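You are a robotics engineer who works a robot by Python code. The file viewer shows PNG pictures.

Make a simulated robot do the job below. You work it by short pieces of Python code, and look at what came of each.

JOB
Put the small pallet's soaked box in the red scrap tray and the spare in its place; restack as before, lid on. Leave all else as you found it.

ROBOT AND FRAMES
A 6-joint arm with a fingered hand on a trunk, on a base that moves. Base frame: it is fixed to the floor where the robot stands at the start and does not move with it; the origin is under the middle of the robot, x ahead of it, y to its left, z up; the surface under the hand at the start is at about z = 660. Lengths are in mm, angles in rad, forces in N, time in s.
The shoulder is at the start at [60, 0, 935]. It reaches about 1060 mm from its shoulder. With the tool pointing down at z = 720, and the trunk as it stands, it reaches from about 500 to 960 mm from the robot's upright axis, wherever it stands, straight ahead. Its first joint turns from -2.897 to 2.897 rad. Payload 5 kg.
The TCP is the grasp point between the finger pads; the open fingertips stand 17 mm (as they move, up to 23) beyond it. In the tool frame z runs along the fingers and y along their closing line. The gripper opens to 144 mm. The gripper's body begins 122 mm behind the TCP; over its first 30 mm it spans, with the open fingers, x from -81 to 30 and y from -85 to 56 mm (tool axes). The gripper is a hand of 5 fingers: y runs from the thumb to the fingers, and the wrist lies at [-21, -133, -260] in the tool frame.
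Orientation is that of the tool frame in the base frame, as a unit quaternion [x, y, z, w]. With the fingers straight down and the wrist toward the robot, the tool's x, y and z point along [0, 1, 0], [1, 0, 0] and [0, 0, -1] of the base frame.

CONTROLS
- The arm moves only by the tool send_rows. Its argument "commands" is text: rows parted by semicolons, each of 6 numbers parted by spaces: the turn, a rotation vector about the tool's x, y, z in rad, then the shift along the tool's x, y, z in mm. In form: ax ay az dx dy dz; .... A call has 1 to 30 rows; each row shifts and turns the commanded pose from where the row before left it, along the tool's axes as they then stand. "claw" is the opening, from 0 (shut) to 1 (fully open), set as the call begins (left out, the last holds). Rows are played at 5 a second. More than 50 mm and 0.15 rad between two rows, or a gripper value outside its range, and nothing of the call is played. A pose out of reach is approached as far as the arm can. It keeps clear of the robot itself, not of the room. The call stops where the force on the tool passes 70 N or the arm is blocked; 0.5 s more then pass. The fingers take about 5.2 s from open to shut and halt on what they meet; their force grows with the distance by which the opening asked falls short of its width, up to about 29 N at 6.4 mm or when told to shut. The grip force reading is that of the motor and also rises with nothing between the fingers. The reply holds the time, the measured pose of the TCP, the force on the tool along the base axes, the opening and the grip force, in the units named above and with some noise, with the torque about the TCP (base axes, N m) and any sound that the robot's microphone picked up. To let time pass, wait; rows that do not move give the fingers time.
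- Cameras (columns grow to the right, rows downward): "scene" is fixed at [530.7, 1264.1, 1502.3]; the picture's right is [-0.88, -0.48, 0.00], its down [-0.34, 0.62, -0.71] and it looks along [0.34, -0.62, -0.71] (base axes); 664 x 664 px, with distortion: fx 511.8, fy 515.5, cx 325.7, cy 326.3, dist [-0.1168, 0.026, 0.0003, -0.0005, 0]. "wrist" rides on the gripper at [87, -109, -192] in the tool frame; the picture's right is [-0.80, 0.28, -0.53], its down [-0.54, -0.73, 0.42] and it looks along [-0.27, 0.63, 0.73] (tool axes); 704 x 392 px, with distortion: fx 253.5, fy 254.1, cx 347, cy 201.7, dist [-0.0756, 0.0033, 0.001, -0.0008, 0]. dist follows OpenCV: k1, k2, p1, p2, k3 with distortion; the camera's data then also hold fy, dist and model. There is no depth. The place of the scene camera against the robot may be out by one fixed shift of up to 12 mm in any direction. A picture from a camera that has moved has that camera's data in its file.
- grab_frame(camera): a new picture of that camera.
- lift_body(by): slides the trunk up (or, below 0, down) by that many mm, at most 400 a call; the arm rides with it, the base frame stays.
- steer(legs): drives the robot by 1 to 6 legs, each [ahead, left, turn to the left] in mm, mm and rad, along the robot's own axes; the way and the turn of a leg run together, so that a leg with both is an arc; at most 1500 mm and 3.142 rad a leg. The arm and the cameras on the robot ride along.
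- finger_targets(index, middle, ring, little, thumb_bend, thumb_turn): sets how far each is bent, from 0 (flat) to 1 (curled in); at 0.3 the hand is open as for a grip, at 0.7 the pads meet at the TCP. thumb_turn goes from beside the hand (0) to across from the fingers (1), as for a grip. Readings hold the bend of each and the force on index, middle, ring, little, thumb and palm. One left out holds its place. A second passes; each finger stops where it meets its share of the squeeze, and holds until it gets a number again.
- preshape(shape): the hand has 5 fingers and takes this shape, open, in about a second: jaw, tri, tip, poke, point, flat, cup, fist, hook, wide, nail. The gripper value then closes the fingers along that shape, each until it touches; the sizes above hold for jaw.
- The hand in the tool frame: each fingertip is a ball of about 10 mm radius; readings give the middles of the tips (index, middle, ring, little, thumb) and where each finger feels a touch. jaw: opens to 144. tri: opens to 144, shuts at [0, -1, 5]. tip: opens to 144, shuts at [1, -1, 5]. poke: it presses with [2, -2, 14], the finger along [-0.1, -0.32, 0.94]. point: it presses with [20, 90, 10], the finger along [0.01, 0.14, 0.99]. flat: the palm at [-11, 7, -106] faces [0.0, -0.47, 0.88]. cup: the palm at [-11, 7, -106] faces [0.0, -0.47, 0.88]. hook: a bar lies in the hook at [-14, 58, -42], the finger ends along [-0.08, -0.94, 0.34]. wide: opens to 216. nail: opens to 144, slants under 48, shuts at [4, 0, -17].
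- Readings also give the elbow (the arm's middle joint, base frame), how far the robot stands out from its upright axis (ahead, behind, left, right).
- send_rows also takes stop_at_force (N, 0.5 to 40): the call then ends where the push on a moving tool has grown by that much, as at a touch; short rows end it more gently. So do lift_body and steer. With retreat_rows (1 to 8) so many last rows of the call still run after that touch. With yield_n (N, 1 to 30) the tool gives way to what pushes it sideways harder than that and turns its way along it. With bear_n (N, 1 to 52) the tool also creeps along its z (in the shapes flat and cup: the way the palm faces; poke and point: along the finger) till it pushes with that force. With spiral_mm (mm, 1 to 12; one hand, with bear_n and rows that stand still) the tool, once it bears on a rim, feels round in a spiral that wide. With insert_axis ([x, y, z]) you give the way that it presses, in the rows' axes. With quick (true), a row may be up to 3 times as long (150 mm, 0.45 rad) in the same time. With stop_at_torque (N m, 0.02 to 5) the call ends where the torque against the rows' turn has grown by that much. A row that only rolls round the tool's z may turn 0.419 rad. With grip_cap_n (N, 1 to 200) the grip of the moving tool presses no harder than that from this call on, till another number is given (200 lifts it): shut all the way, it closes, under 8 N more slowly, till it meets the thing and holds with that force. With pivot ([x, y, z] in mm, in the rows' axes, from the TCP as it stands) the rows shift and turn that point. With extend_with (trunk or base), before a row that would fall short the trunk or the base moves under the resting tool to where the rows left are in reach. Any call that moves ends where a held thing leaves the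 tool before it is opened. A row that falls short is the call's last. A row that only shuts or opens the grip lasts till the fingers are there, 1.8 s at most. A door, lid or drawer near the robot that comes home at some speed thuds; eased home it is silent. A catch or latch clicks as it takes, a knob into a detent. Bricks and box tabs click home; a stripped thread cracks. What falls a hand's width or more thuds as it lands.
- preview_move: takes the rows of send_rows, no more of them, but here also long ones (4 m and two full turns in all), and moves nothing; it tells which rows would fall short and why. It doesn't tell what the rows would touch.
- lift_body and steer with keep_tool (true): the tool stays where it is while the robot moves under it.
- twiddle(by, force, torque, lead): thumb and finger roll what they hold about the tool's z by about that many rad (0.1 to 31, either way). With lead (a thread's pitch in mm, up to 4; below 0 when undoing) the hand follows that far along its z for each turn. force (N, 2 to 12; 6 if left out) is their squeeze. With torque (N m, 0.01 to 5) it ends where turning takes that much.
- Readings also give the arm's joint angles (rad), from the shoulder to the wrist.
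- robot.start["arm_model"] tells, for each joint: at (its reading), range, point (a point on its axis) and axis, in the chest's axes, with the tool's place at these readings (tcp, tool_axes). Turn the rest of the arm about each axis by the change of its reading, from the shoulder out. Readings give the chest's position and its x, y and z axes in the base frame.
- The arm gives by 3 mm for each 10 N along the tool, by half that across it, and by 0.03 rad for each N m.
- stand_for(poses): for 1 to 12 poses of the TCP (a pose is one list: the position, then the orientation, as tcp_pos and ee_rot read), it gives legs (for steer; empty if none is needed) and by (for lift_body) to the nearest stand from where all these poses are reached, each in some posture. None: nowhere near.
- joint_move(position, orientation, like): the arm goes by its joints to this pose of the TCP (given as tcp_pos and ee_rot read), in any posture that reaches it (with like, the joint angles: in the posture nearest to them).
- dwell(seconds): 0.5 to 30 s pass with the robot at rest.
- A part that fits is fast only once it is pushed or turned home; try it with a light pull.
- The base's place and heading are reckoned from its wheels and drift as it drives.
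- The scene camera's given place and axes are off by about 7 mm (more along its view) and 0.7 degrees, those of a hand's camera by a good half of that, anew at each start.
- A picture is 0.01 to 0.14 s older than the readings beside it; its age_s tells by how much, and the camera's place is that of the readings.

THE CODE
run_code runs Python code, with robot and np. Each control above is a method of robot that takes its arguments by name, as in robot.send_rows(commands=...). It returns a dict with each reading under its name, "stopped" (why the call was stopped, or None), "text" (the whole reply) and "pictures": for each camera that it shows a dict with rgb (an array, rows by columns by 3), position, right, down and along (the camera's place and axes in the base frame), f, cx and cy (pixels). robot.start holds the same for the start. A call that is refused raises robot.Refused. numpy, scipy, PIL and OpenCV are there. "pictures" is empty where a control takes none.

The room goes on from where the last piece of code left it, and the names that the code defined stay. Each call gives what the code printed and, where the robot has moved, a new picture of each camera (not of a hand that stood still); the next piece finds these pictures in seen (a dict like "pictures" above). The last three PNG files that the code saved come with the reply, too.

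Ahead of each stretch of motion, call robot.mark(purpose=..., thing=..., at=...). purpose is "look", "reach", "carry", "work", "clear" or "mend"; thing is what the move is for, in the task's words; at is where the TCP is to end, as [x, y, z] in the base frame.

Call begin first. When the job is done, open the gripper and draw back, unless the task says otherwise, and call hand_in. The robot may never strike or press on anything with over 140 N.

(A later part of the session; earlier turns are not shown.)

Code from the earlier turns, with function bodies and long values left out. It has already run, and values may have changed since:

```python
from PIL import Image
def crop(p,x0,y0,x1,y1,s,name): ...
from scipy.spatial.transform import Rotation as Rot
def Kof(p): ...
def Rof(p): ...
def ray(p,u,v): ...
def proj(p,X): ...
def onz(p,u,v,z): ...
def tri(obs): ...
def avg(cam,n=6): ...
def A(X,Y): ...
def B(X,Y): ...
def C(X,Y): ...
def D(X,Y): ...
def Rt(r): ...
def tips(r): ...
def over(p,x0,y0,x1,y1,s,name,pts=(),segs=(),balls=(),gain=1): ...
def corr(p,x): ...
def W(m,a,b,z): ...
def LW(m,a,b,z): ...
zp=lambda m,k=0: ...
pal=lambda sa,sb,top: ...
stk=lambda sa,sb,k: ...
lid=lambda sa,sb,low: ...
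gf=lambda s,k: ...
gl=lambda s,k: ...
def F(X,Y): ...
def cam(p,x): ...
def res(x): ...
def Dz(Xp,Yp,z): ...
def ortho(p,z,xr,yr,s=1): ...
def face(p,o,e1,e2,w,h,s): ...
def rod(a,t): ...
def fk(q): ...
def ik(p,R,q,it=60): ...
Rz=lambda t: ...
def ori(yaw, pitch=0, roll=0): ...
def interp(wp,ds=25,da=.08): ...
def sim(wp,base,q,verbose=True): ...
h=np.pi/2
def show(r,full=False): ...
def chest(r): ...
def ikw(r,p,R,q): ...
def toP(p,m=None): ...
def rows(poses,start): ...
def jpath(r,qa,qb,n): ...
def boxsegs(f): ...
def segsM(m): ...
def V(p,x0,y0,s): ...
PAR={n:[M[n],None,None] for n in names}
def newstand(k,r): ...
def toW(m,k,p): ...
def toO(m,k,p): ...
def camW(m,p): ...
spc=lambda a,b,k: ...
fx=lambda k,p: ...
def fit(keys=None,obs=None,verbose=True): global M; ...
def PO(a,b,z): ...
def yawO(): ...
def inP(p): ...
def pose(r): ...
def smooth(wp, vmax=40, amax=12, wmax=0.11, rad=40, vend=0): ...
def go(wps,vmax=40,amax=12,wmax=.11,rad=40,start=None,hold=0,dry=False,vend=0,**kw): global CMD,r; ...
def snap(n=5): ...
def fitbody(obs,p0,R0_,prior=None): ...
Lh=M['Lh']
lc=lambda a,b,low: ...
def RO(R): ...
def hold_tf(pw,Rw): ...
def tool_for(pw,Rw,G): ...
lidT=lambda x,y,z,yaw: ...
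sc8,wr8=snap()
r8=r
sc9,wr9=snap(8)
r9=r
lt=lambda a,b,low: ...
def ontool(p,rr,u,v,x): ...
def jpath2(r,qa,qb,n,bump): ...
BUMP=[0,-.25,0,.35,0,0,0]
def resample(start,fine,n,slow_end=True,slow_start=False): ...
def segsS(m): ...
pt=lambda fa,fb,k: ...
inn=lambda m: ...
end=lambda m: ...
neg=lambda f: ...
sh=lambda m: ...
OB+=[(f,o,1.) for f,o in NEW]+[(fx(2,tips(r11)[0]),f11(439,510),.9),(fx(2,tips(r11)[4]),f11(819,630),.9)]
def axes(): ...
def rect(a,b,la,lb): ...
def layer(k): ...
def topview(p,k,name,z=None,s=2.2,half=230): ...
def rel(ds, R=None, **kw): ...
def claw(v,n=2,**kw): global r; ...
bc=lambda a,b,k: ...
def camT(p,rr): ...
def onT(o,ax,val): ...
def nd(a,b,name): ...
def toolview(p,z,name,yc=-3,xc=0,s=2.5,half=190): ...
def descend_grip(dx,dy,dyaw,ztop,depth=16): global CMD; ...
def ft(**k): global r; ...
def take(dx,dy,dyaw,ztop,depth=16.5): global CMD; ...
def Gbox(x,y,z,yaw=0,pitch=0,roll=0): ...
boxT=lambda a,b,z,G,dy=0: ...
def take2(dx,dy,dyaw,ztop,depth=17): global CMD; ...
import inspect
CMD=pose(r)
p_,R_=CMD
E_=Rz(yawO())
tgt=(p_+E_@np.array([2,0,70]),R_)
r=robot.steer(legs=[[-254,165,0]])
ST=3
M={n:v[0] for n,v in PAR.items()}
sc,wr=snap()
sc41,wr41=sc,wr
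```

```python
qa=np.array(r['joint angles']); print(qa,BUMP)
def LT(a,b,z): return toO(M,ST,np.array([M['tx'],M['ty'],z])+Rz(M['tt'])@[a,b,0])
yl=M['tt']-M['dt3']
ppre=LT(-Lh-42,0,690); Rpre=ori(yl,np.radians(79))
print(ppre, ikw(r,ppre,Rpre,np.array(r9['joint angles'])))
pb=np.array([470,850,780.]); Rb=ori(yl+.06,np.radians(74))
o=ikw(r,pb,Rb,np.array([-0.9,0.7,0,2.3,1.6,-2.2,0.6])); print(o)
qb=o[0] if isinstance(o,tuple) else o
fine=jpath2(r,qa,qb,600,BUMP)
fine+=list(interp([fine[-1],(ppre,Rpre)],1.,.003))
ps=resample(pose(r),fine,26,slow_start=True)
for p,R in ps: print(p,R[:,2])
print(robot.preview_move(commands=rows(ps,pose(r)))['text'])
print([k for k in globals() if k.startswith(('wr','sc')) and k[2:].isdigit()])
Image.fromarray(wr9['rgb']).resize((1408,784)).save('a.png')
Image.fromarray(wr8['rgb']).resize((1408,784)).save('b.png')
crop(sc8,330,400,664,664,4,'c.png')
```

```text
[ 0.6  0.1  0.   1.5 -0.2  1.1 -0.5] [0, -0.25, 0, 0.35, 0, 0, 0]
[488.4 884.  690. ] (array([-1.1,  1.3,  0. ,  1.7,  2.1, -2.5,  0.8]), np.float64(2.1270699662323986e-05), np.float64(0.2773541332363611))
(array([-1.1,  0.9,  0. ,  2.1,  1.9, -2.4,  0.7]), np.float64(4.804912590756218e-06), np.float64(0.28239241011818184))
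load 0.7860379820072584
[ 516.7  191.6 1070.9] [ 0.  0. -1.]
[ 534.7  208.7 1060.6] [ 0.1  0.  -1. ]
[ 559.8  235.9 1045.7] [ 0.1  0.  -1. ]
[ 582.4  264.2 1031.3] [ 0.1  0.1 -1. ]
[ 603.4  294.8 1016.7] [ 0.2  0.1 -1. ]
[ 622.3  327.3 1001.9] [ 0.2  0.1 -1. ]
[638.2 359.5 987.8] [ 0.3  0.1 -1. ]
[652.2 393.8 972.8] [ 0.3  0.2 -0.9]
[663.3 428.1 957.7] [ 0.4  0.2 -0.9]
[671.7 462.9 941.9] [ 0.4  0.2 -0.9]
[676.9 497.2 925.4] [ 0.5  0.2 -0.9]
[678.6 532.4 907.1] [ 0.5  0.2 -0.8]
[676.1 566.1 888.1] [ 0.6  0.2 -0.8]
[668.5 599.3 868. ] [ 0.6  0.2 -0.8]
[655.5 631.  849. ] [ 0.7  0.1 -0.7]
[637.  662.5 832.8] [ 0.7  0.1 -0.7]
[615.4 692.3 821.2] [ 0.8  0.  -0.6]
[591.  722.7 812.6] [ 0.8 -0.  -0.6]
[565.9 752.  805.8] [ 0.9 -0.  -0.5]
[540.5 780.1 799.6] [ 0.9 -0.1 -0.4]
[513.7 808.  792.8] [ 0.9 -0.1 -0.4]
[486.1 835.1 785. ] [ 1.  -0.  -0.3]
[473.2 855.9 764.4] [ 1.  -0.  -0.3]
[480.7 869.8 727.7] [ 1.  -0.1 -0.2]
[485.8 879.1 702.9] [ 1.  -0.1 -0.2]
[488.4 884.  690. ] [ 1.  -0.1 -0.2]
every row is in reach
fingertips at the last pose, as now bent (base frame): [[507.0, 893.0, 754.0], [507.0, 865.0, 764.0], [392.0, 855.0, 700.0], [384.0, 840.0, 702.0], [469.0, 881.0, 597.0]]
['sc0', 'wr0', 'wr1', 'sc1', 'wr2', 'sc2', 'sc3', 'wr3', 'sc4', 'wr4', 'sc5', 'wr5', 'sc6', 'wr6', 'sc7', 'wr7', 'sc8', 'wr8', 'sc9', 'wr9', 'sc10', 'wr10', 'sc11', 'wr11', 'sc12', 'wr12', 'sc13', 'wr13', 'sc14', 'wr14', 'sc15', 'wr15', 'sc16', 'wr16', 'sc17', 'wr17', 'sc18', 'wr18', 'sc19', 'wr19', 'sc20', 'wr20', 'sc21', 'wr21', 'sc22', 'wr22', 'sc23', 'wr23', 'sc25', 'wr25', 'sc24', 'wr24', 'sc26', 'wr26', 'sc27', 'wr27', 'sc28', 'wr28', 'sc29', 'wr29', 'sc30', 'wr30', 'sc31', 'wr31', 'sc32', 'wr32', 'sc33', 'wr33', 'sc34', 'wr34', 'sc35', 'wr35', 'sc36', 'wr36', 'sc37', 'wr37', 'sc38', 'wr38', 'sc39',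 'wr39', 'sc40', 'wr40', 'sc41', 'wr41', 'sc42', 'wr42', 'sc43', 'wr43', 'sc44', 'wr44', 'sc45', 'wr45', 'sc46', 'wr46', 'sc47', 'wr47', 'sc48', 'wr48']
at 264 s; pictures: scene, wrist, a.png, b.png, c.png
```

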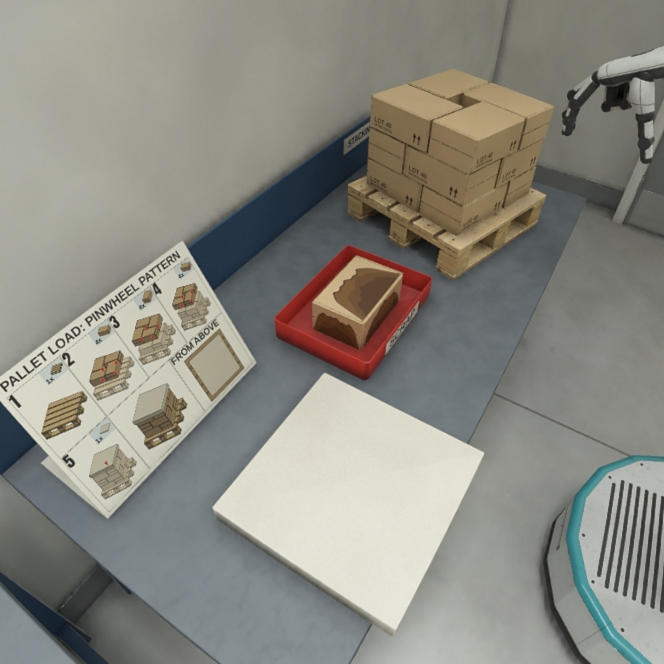

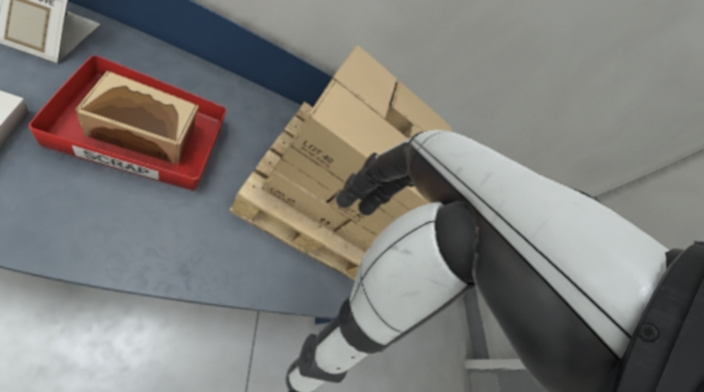

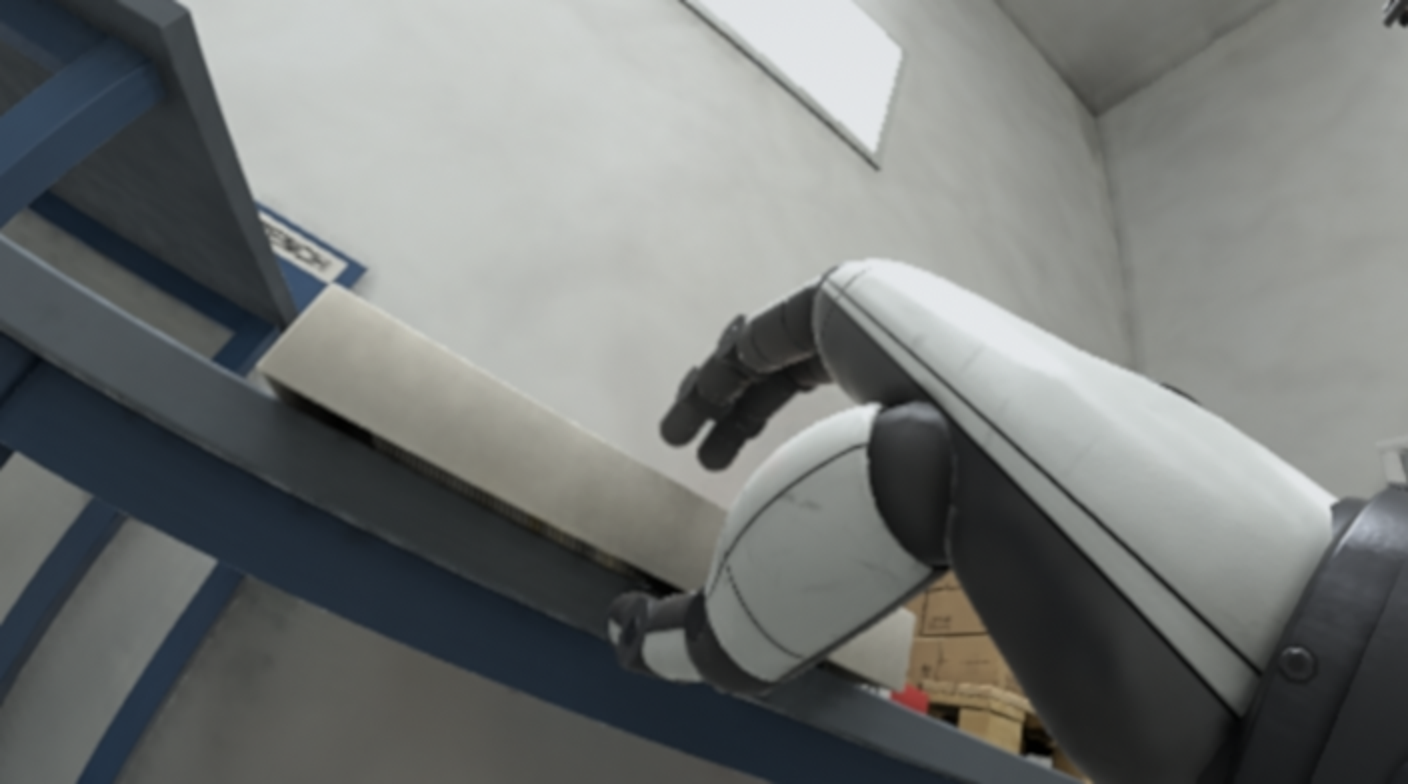

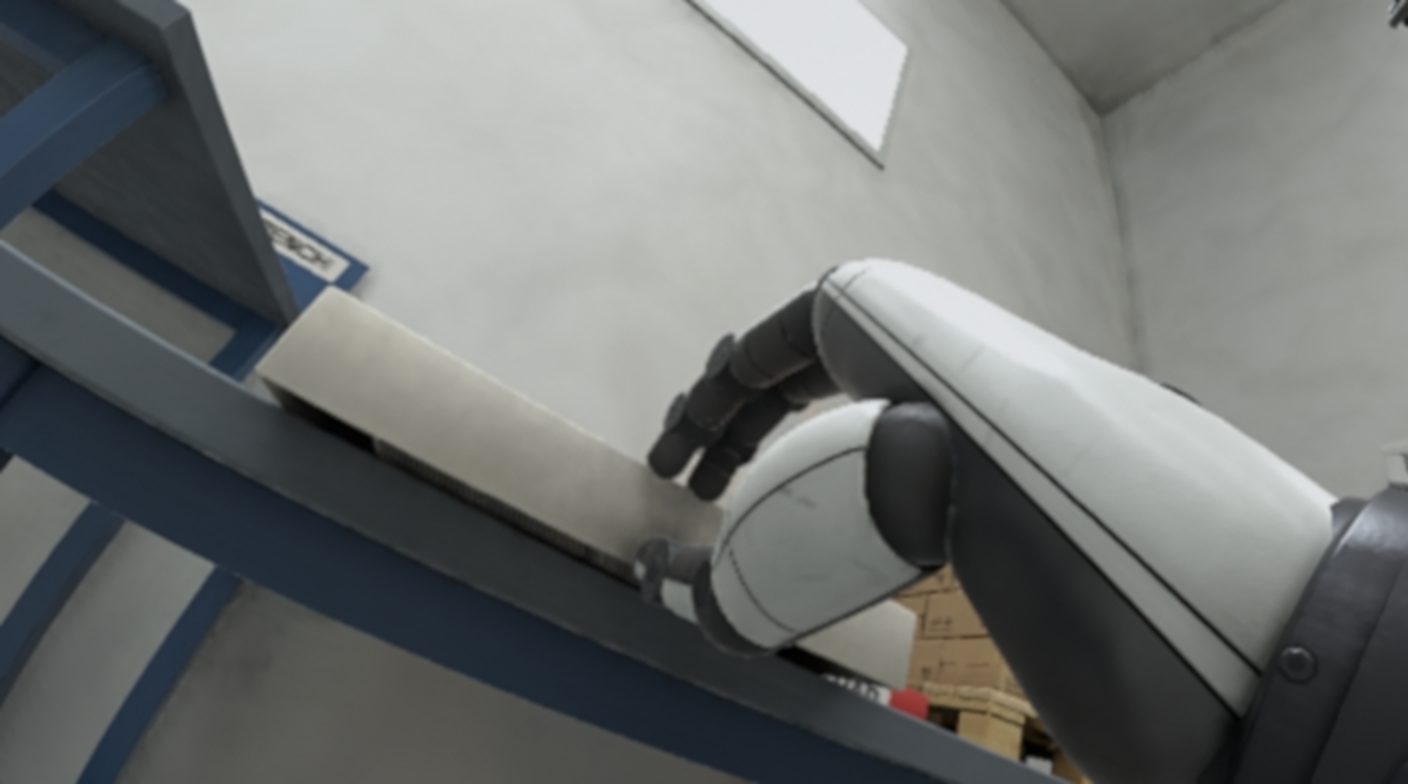

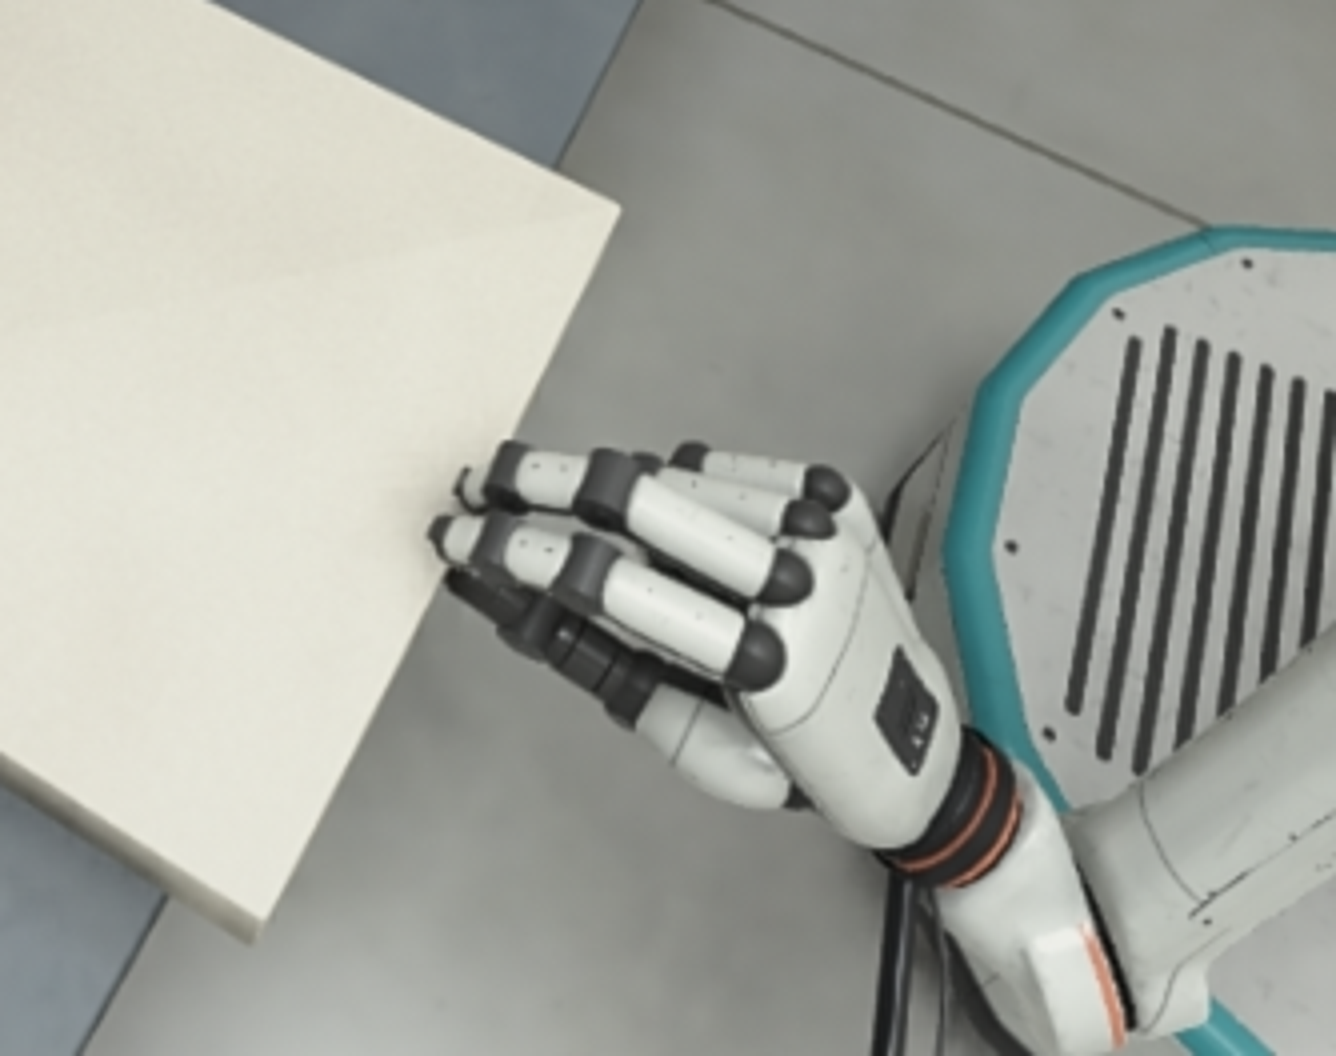

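```python
ppre=LT(-Lh-36,0,688); Rpre=ori(yl,np.radians(78))
fine=jpath2(r,qa,qb,600,BUMP)
fine+=list(interp([fine[-1],(ppre,Rpre)],1.,.003))
ps=resample(pose(r),fine,26,slow_start=True)
c=rows(ps,pose(r)); t=robot.preview_move(commands=c)['text']; assert t.startswith('every row'),t
r=robot.send_rows(commands=c,claw=0.47); CMD=ps[-1]; show(r,True)
scA,wrA=snap()
segL=lambda:boxsegs(lambda a,b,k:lt(a,b,k)(M))
over(camW(M,wrA),0,0,704,392,2,'a.png',segs=segL()+segsM(M),balls=[toW(M,ST,t) for t in tips(r)[[0,1,4]]])
over(camW(M,scA),330,400,664,664,4,'b.png',segs=segL(),balls=[toW(M,ST,t) for t in tips(r)[[0,1,4]]])
over(camW(M,wr9),0,0,704,392,2,'c.png',segs=segL()+segsM(M),balls=[toW(M,1,t) for t in tips(r9)[[0,1,4]]])
```

```text
load 0.7884796717936364
time_s: 269.5
tcp_pos: [491.5, 882.0, 688.2]
ee_rot: [0.571, 0.524, 0.427, 0.466]
force: [0.5, 0.0, -0.5]
moment: [0.0, -0.02, 0.0]
finger_gap: 67.4
grip_force: 0.1
shape: tri
bend: [0.51, 0.51, 0.95, 0.96, 0.52, 1.0]
finger forces: [0.0, 0.0, 0.0, 0.0, 0.1, 0.1]
fingertips: [[12.6, 44.0, 6.4], [-13.2, 43.9, 6.0], [-34.4, -9.6, -79.3], [-51.8, -12.0, -86.7], [0.2, -46.3, 4.6]]
joint angles: [-1.073, 1.26, 0.0, 1.684, 2.07, -2.498, 0.792]
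elbow: [151.5, 781.8, 1006.1]
joints allow a turn about the tool's z of: [3.491, -2.443]
trunk travel left (down, up): [-344.0, 246.0]
robot x, y, heading: [-77.2, 477.2, -0.005]
stands out: [596.0, 319.0, 533.0, 319.0]
chest position: [-73.7, 476.4, 935.8]
chest axes: [[1.0, -0.0009, -0.0006], [0.0009, 1.0, -0.0019], [0.0006, 0.0019, 1.0]]
at 270 s; pictures: scene, wrist, a.png, b.png, c.png
```

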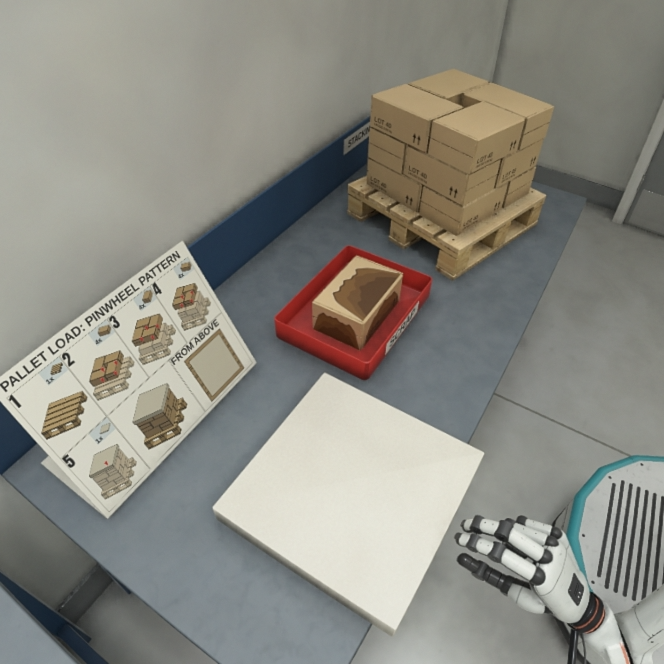

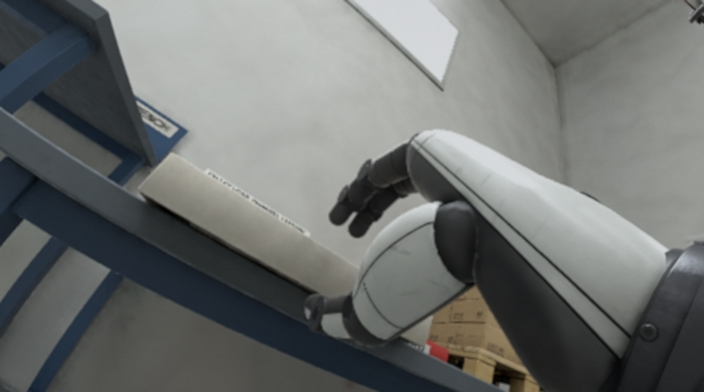

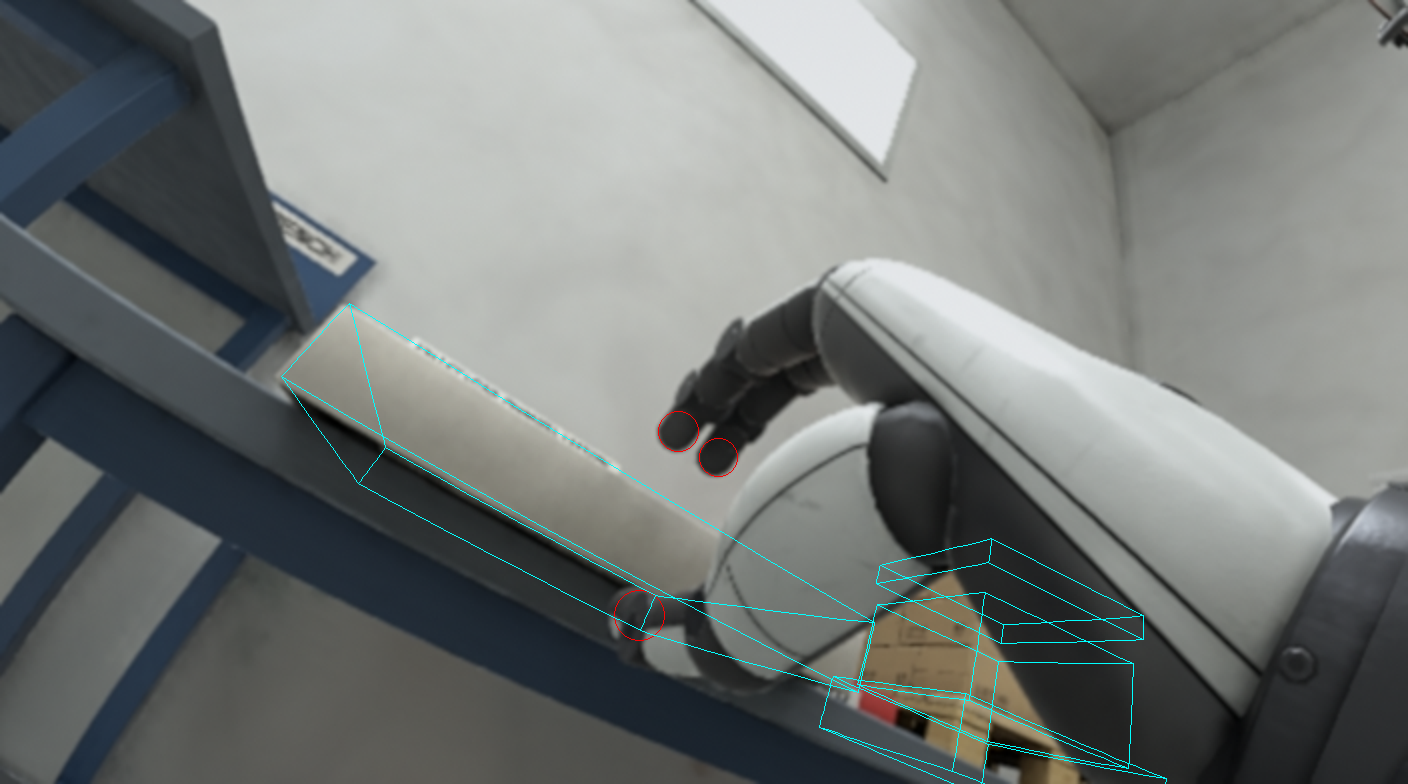

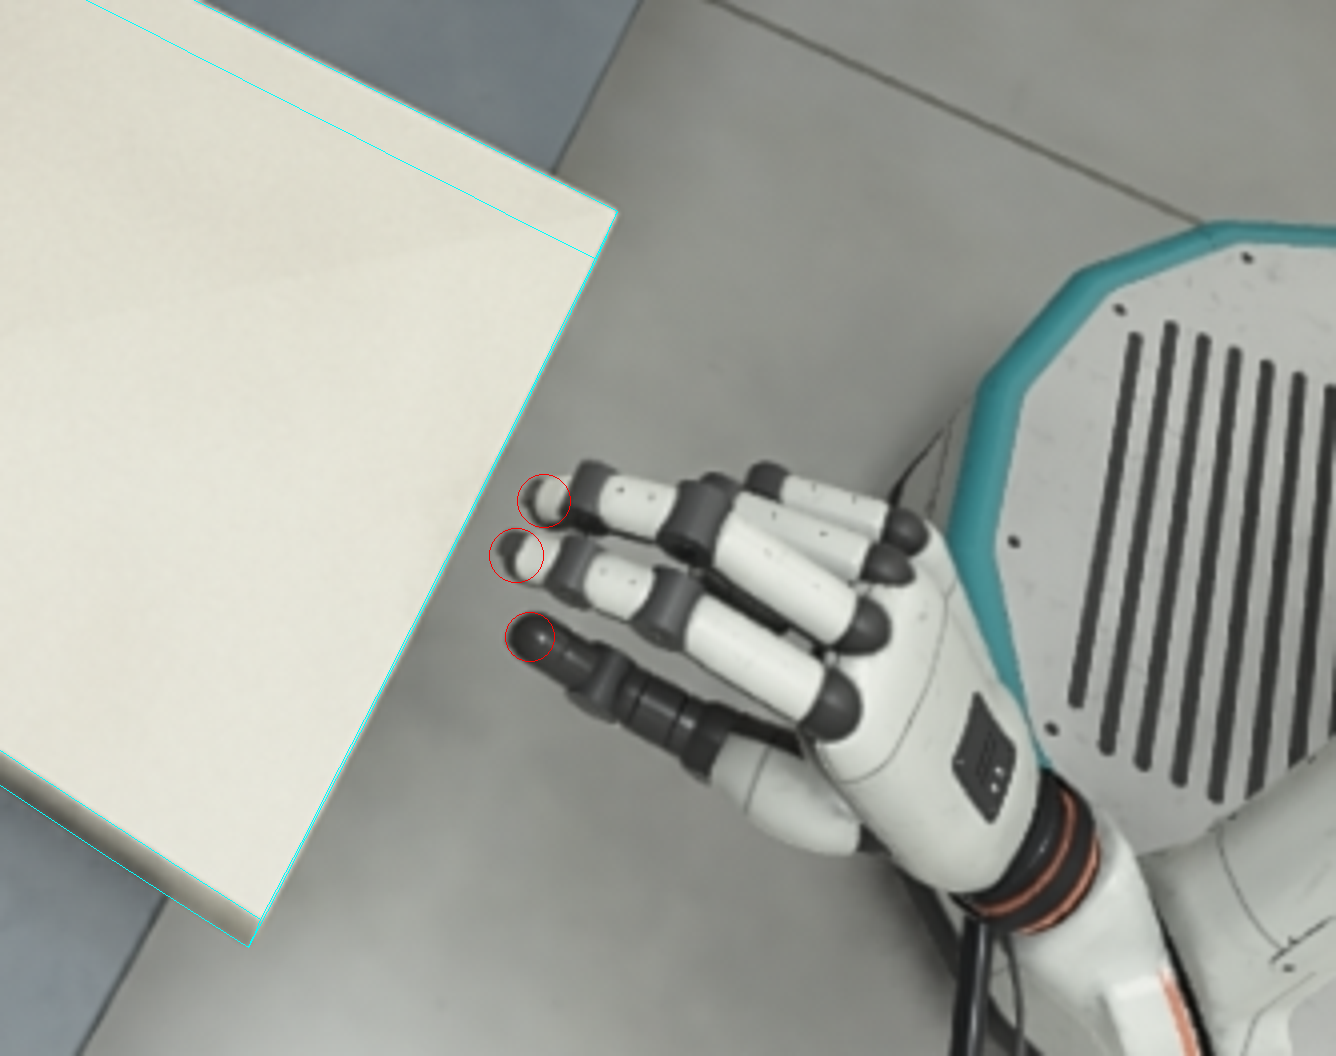

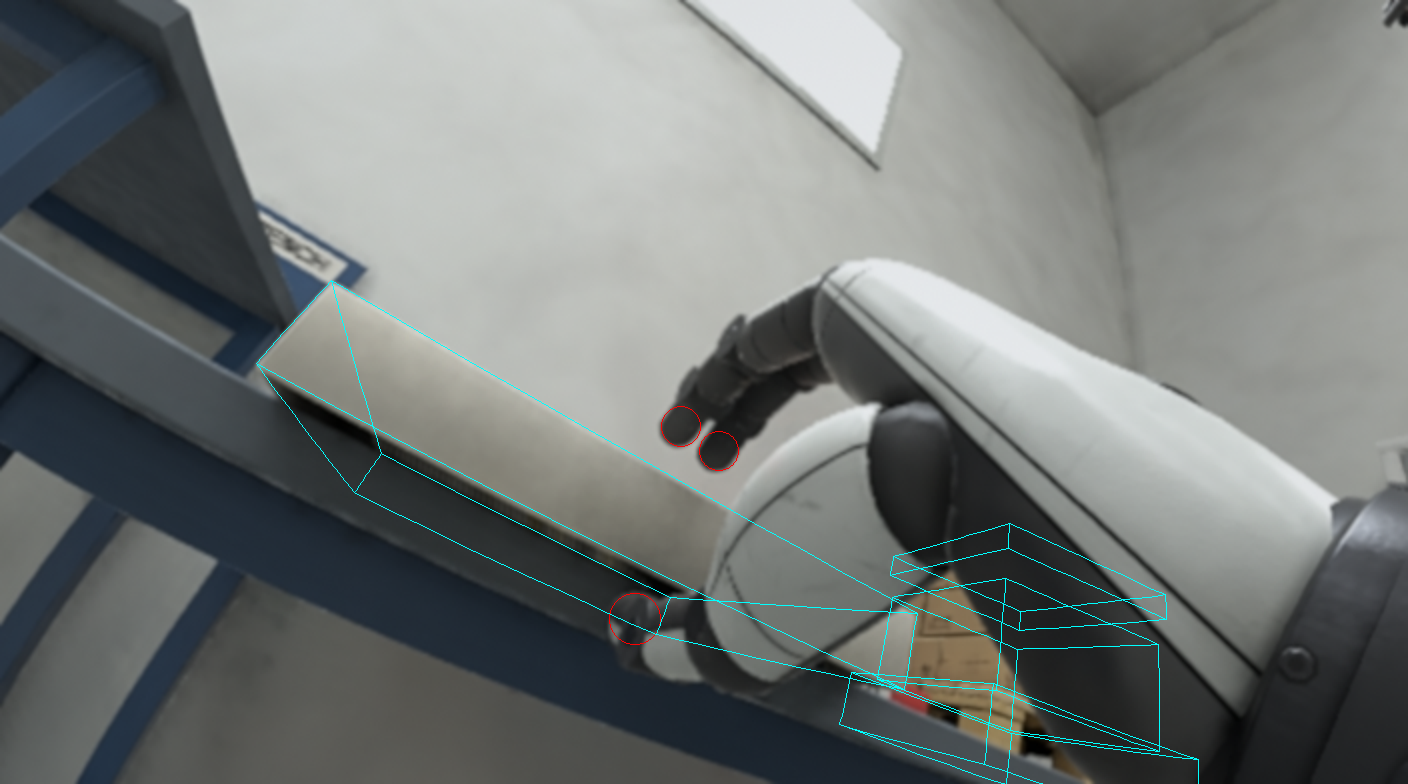

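```python
crop(wrA,120,135,220,215,10,'a.png')
crop(wrA,390,280,530,392,9,'b.png')
crop(wr41,215,30,415,290,5,'c.png')
print(r8.get('touch') if 'r8' in globals() else None, r8['fingertips'] if 'r8' in globals() else None)
for k in ['r3','r4','r5','r6','r7','r8']:
    if k in globals(): q=globals()[k]; print(k,q['tcp_pos'],q.get('touch'),[q['fingertips'][i] for i in (0,1,4)],q['bend'],q['finger forces'])
```

```text
[[11.7, 19.3, 6.3], [-11.8, 20.3, 5.8], None, None, [-7.2, -22.0, 15.3]] [[12.3, 25.6, 5.0], [-12.6, 26.5, 4.2], [-34.8, -7.5, -92.7], [-53.3, -6.6, -100.0], [-0.9, -21.9, 4.1]]
r3 [667.0, 43.3, 997.6] None [[11.5, 40.1, 5.7], [-12.8, 39.8, 6.1], [0.1, -42.0, 3.7]] [0.53, 0.53, 0.95, 0.96, 0.54, 1.0] [0.0, 0.1, 0.1, 0.1, 0.0, 0.0]
r4 [673.4, 40.5, 996.5] [[12.0, 22.3, 5.8], [-12.8, 20.4, 5.5], None, None, [-5.9, -21.7, 15.5]] [[11.8, 29.0, 5.4], [-12.6, 28.4, 5.5], [0.2, -19.4, 2.6]] [0.6, 0.6, 1.0, 1.0, 0.63, 1.0] [12.0, 10.9, 0.0, 0.1, 28.7, 0.0]
r5 [668.9, 44.5, 1067.5] [[10.8, 20.0, 5.8], [-13.3, 20.3, 6.3], None, None, [-9.6, -21.5, 14.4]] [[11.9, 26.7, 4.9], [-12.9, 27.7, 3.7], [-2.0, -20.0, 2.8]] [0.61, 0.6, 1.0, 1.0, 0.64, 1.0] [10.8, 10.8, 0.1, 0.0, 31.9, 0.0]
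r7 [518.9, 884.0, 706.2] [[12.1, 18.3, 6.0], [-12.4, 20.1, 6.3], None, None, [-7.2, -22.1, 15.0]] [[12.3, 25.6, 5.0], [-12.6, 26.5, 4.2], [1.2, -20.9, 4.2]] [0.61, 0.61, 1.0, 1.0, 0.64, 1.0] [10.0, 11.0, 0.0, 0.0, 30.4, 0.0]
r8 [518.5, 882.5, 688.8] [[11.7, 19.3, 6.3], [-11.8, 20.3, 5.8], None, None, [-7.2, -22.0, 15.3]] [[12.3, 25.6, 5.0], [-12.6, 26.5, 4.2], [-0.9, -21.9, 4.1]] [0.61, 0.61, 1.0, 1.0, 0.64, 1.0] [9.9, 11.4, 0.0, 0.1, 30.2, 0.1]
at 270 s; pictures: a.png, b.png, c.png
```

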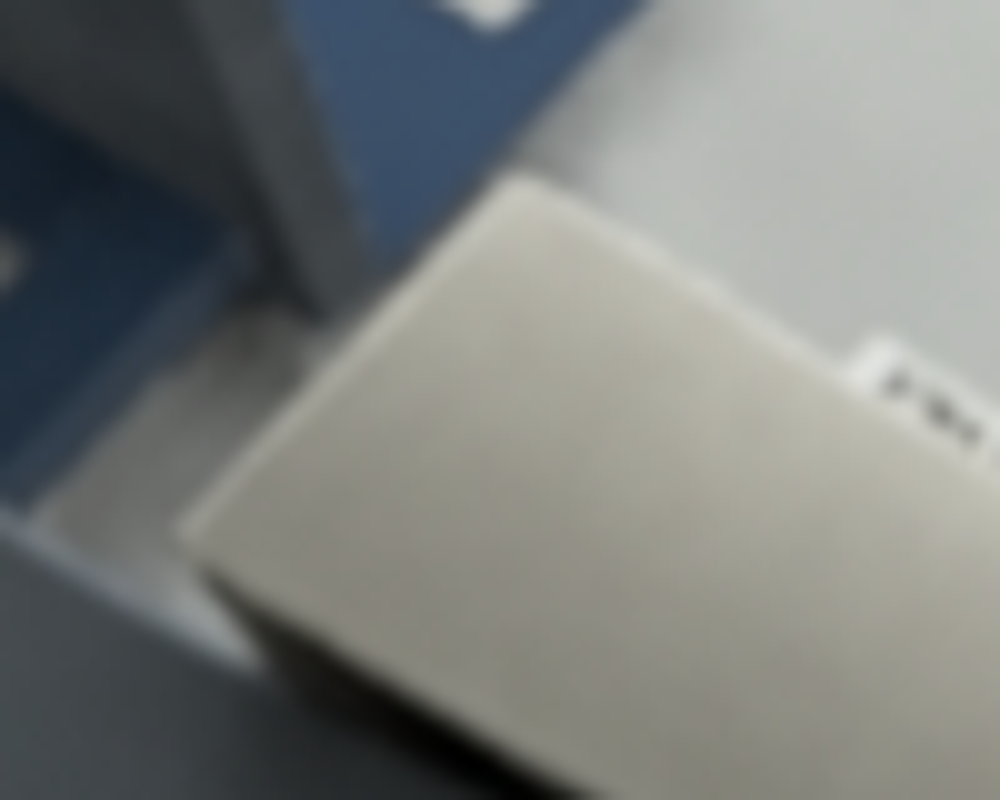

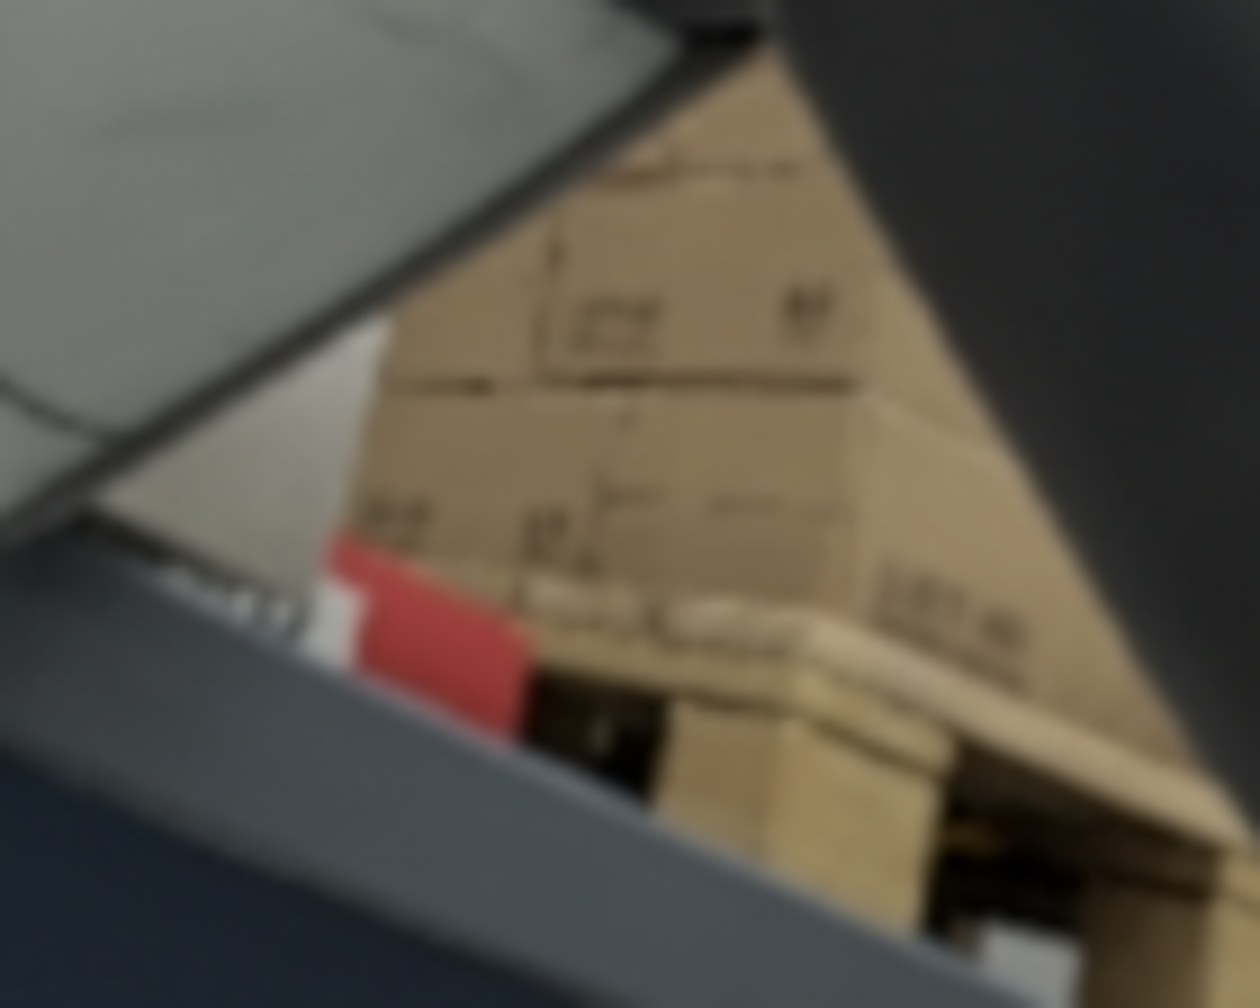

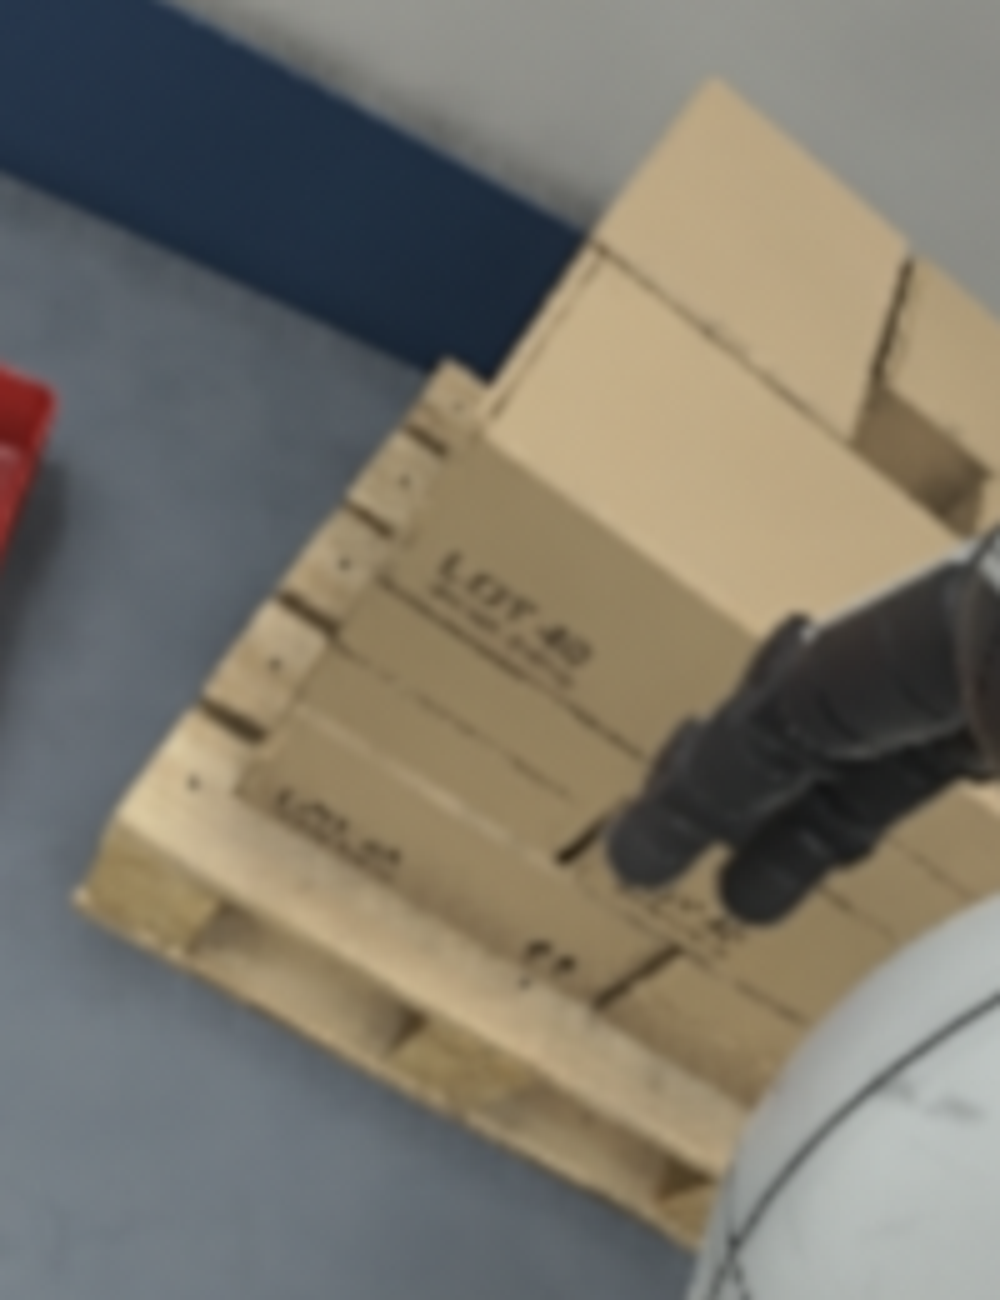

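```python
va=V(wrA,120,135,10); vb=V(wrA,390,280,9); vc=V(wr41,215,30,5); vs=V(scA,330,400,4)
T=tips(r)
ob=[(lt(-1,1,0),va(517,163),.7),(lt(-1,1,1),va(165,535),.8),(lt(-1,-1,1),vb(315,605),1.2),
(pal(-1,1,1),vb(812,622),1),(stk(-1,1,1),vb(865,385),1),
(stk(1,1,3),vc(713,72),.8),(stk(-1,1,3),vc(474,426),.8),(pal(1,1,1),vc(445,355),.8),(pal(-1,1,1),vc(116,815),.8),(pal(-1,1,0),vc(73,902),1),(stk(-1,1,0),vc(235,792),.8),
(fx(3,T[0]),vs(520,554),.7),(fx(3,T[1]),vs(547,503),.7),(fx(3,T[4]),vs(531,637),.7)]
OB+=ob
fit(['dx3','dy3','dt3'],ob)
inL=lambda p,k:Rz(-M['tt'])@(toW(M,k,p)-[M['tx'],M['ty'],0])+[Lh,0,0]
print('now',inL(r['tcp_pos'],3),inL(CMD[0],3),[inL(t,3) for t in T[[0,1,4]]])
print('r8',inL(r8['tcp_pos'],1),[inL(t,1) for t in tips(r8)[[0,1,4]]])
print('r9',inL(r9['tcp_pos'],1),[inL(t,1) for t in tips(r9)[[0,1,4]]])
for q in (r8,r9,r): print(Rot.from_matrix(Rt(q)@ori(0,h).T).as_euler('ZYX',degrees=True))
over(camW(M,sc9),330,400,664,664,4,'b.png',segs=segL(),balls=[toW(M,1,t) for t in tips(r9)[[0,1,4]]])
```

```text
22.302650392308077 dx3 -4.582±0.62, dy3 0.6873±1.2, dt3 0.01102±0.0014
[ 1.8 -1.   2.8 -1.4  1.5 -1.4  1.1 -2.9  1.3 -1.1 -0.3 -0.2 -0.1 -2.6  1.4 -0.2  0.1 -0.7 -0.1  0.9  0.2  1.   0.5 -0.4  0.6 -1.5  1.3 -0.9  1.
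  1.   0.5  0.5  0.4  0.4  1.   1.   0.3  0.3 -0.3 -0.  -0.2]
now [-40.   -3.6 688.2] [-37.2  -1.9 688. ] [array([-24.8,   9. , 730. ]), array([-25.3, -16.8, 730. ]), array([-44.8,  -3.4, 641.9])]
r8 [-10.2  -0.1 688.8] [array([ -0.6,  11.5, 713.4]), array([ -0.8, -13.5, 713.6]), array([-10.3,  -0.3, 666.5])]
r9 [-11.1  -1.4 685.8] [array([  2.2,   9.2, 730.6]), array([  2.3, -15.1, 729.8]), array([-14.9,   0.8, 638. ])]
[-3.6 10.9  2. ]
[-3.5 10.5  2.2]
[-5.  11.6 -0. ]
at 270 s; pictures: b.png
```

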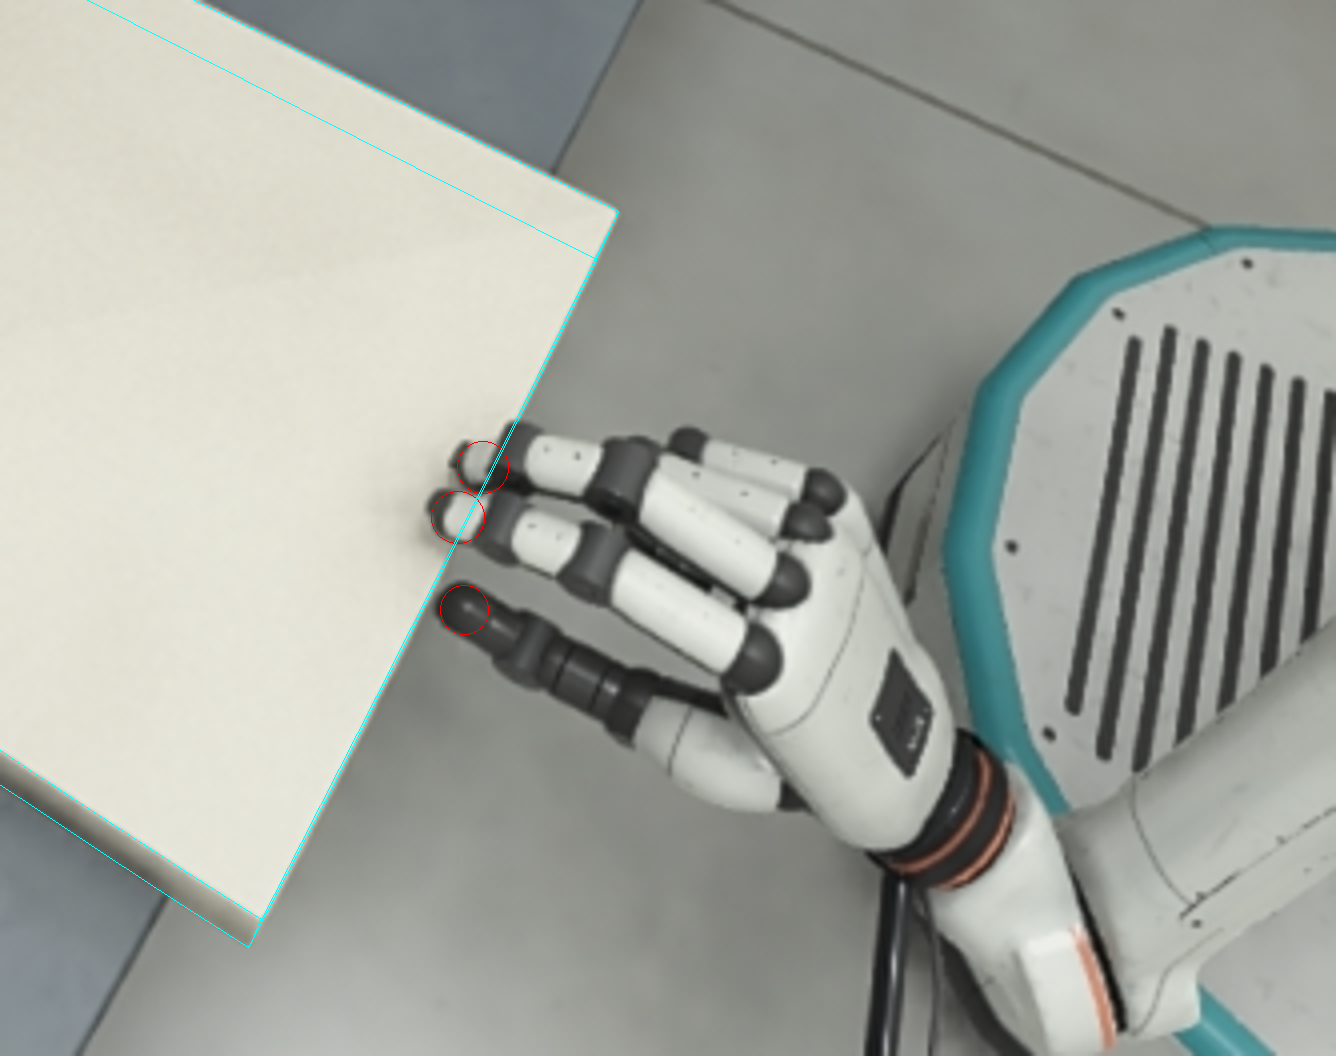

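```python
yl=M['tt']-M['dt3']
pg=LT(-Lh-4.5,0,686); Rg=ori(yl,np.radians(78))
robot.mark(purpose='reach',thing='lid',at=[float(v) for v in pg])
go([(pg,Rg)],start=CMD,vmax=10,amax=4,rad=5,hold=1)
print(inL(r['tcp_pos'],3),[inL(t,3) for t in tips(r)[[0,1,4]]])
scB,wrB=snap()
over(camW(M,scB),400,470,520,590,9,'a.png',segs=segL(),balls=[toW(M,ST,t) for t in tips(r)[[0,1,4]]])
over(camW(M,sc9),400,470,520,590,9,'b.png',segs=segL(),balls=[toW(M,1,t) for t in tips(r9)[[0,1,4]]])
```

```text
7 rows; stopped None err [-0.3 -1.8 -0.1] F [0.7, 0.5, -0.1] M [0.04, -0.01, -0.01] gap 67.4 ff [0.1, 0.0, 0.1, 0.0, 0.1, 0.1] {}
[ -4.6  -1.8 685.9] [array([ 10.7,  10.8, 727.6]), array([ 10.3, -15. , 727.6]), array([ -9.6,  -1.7, 639.6])]
at 272 s; pictures: scene, wrist, a.png, b.png
```

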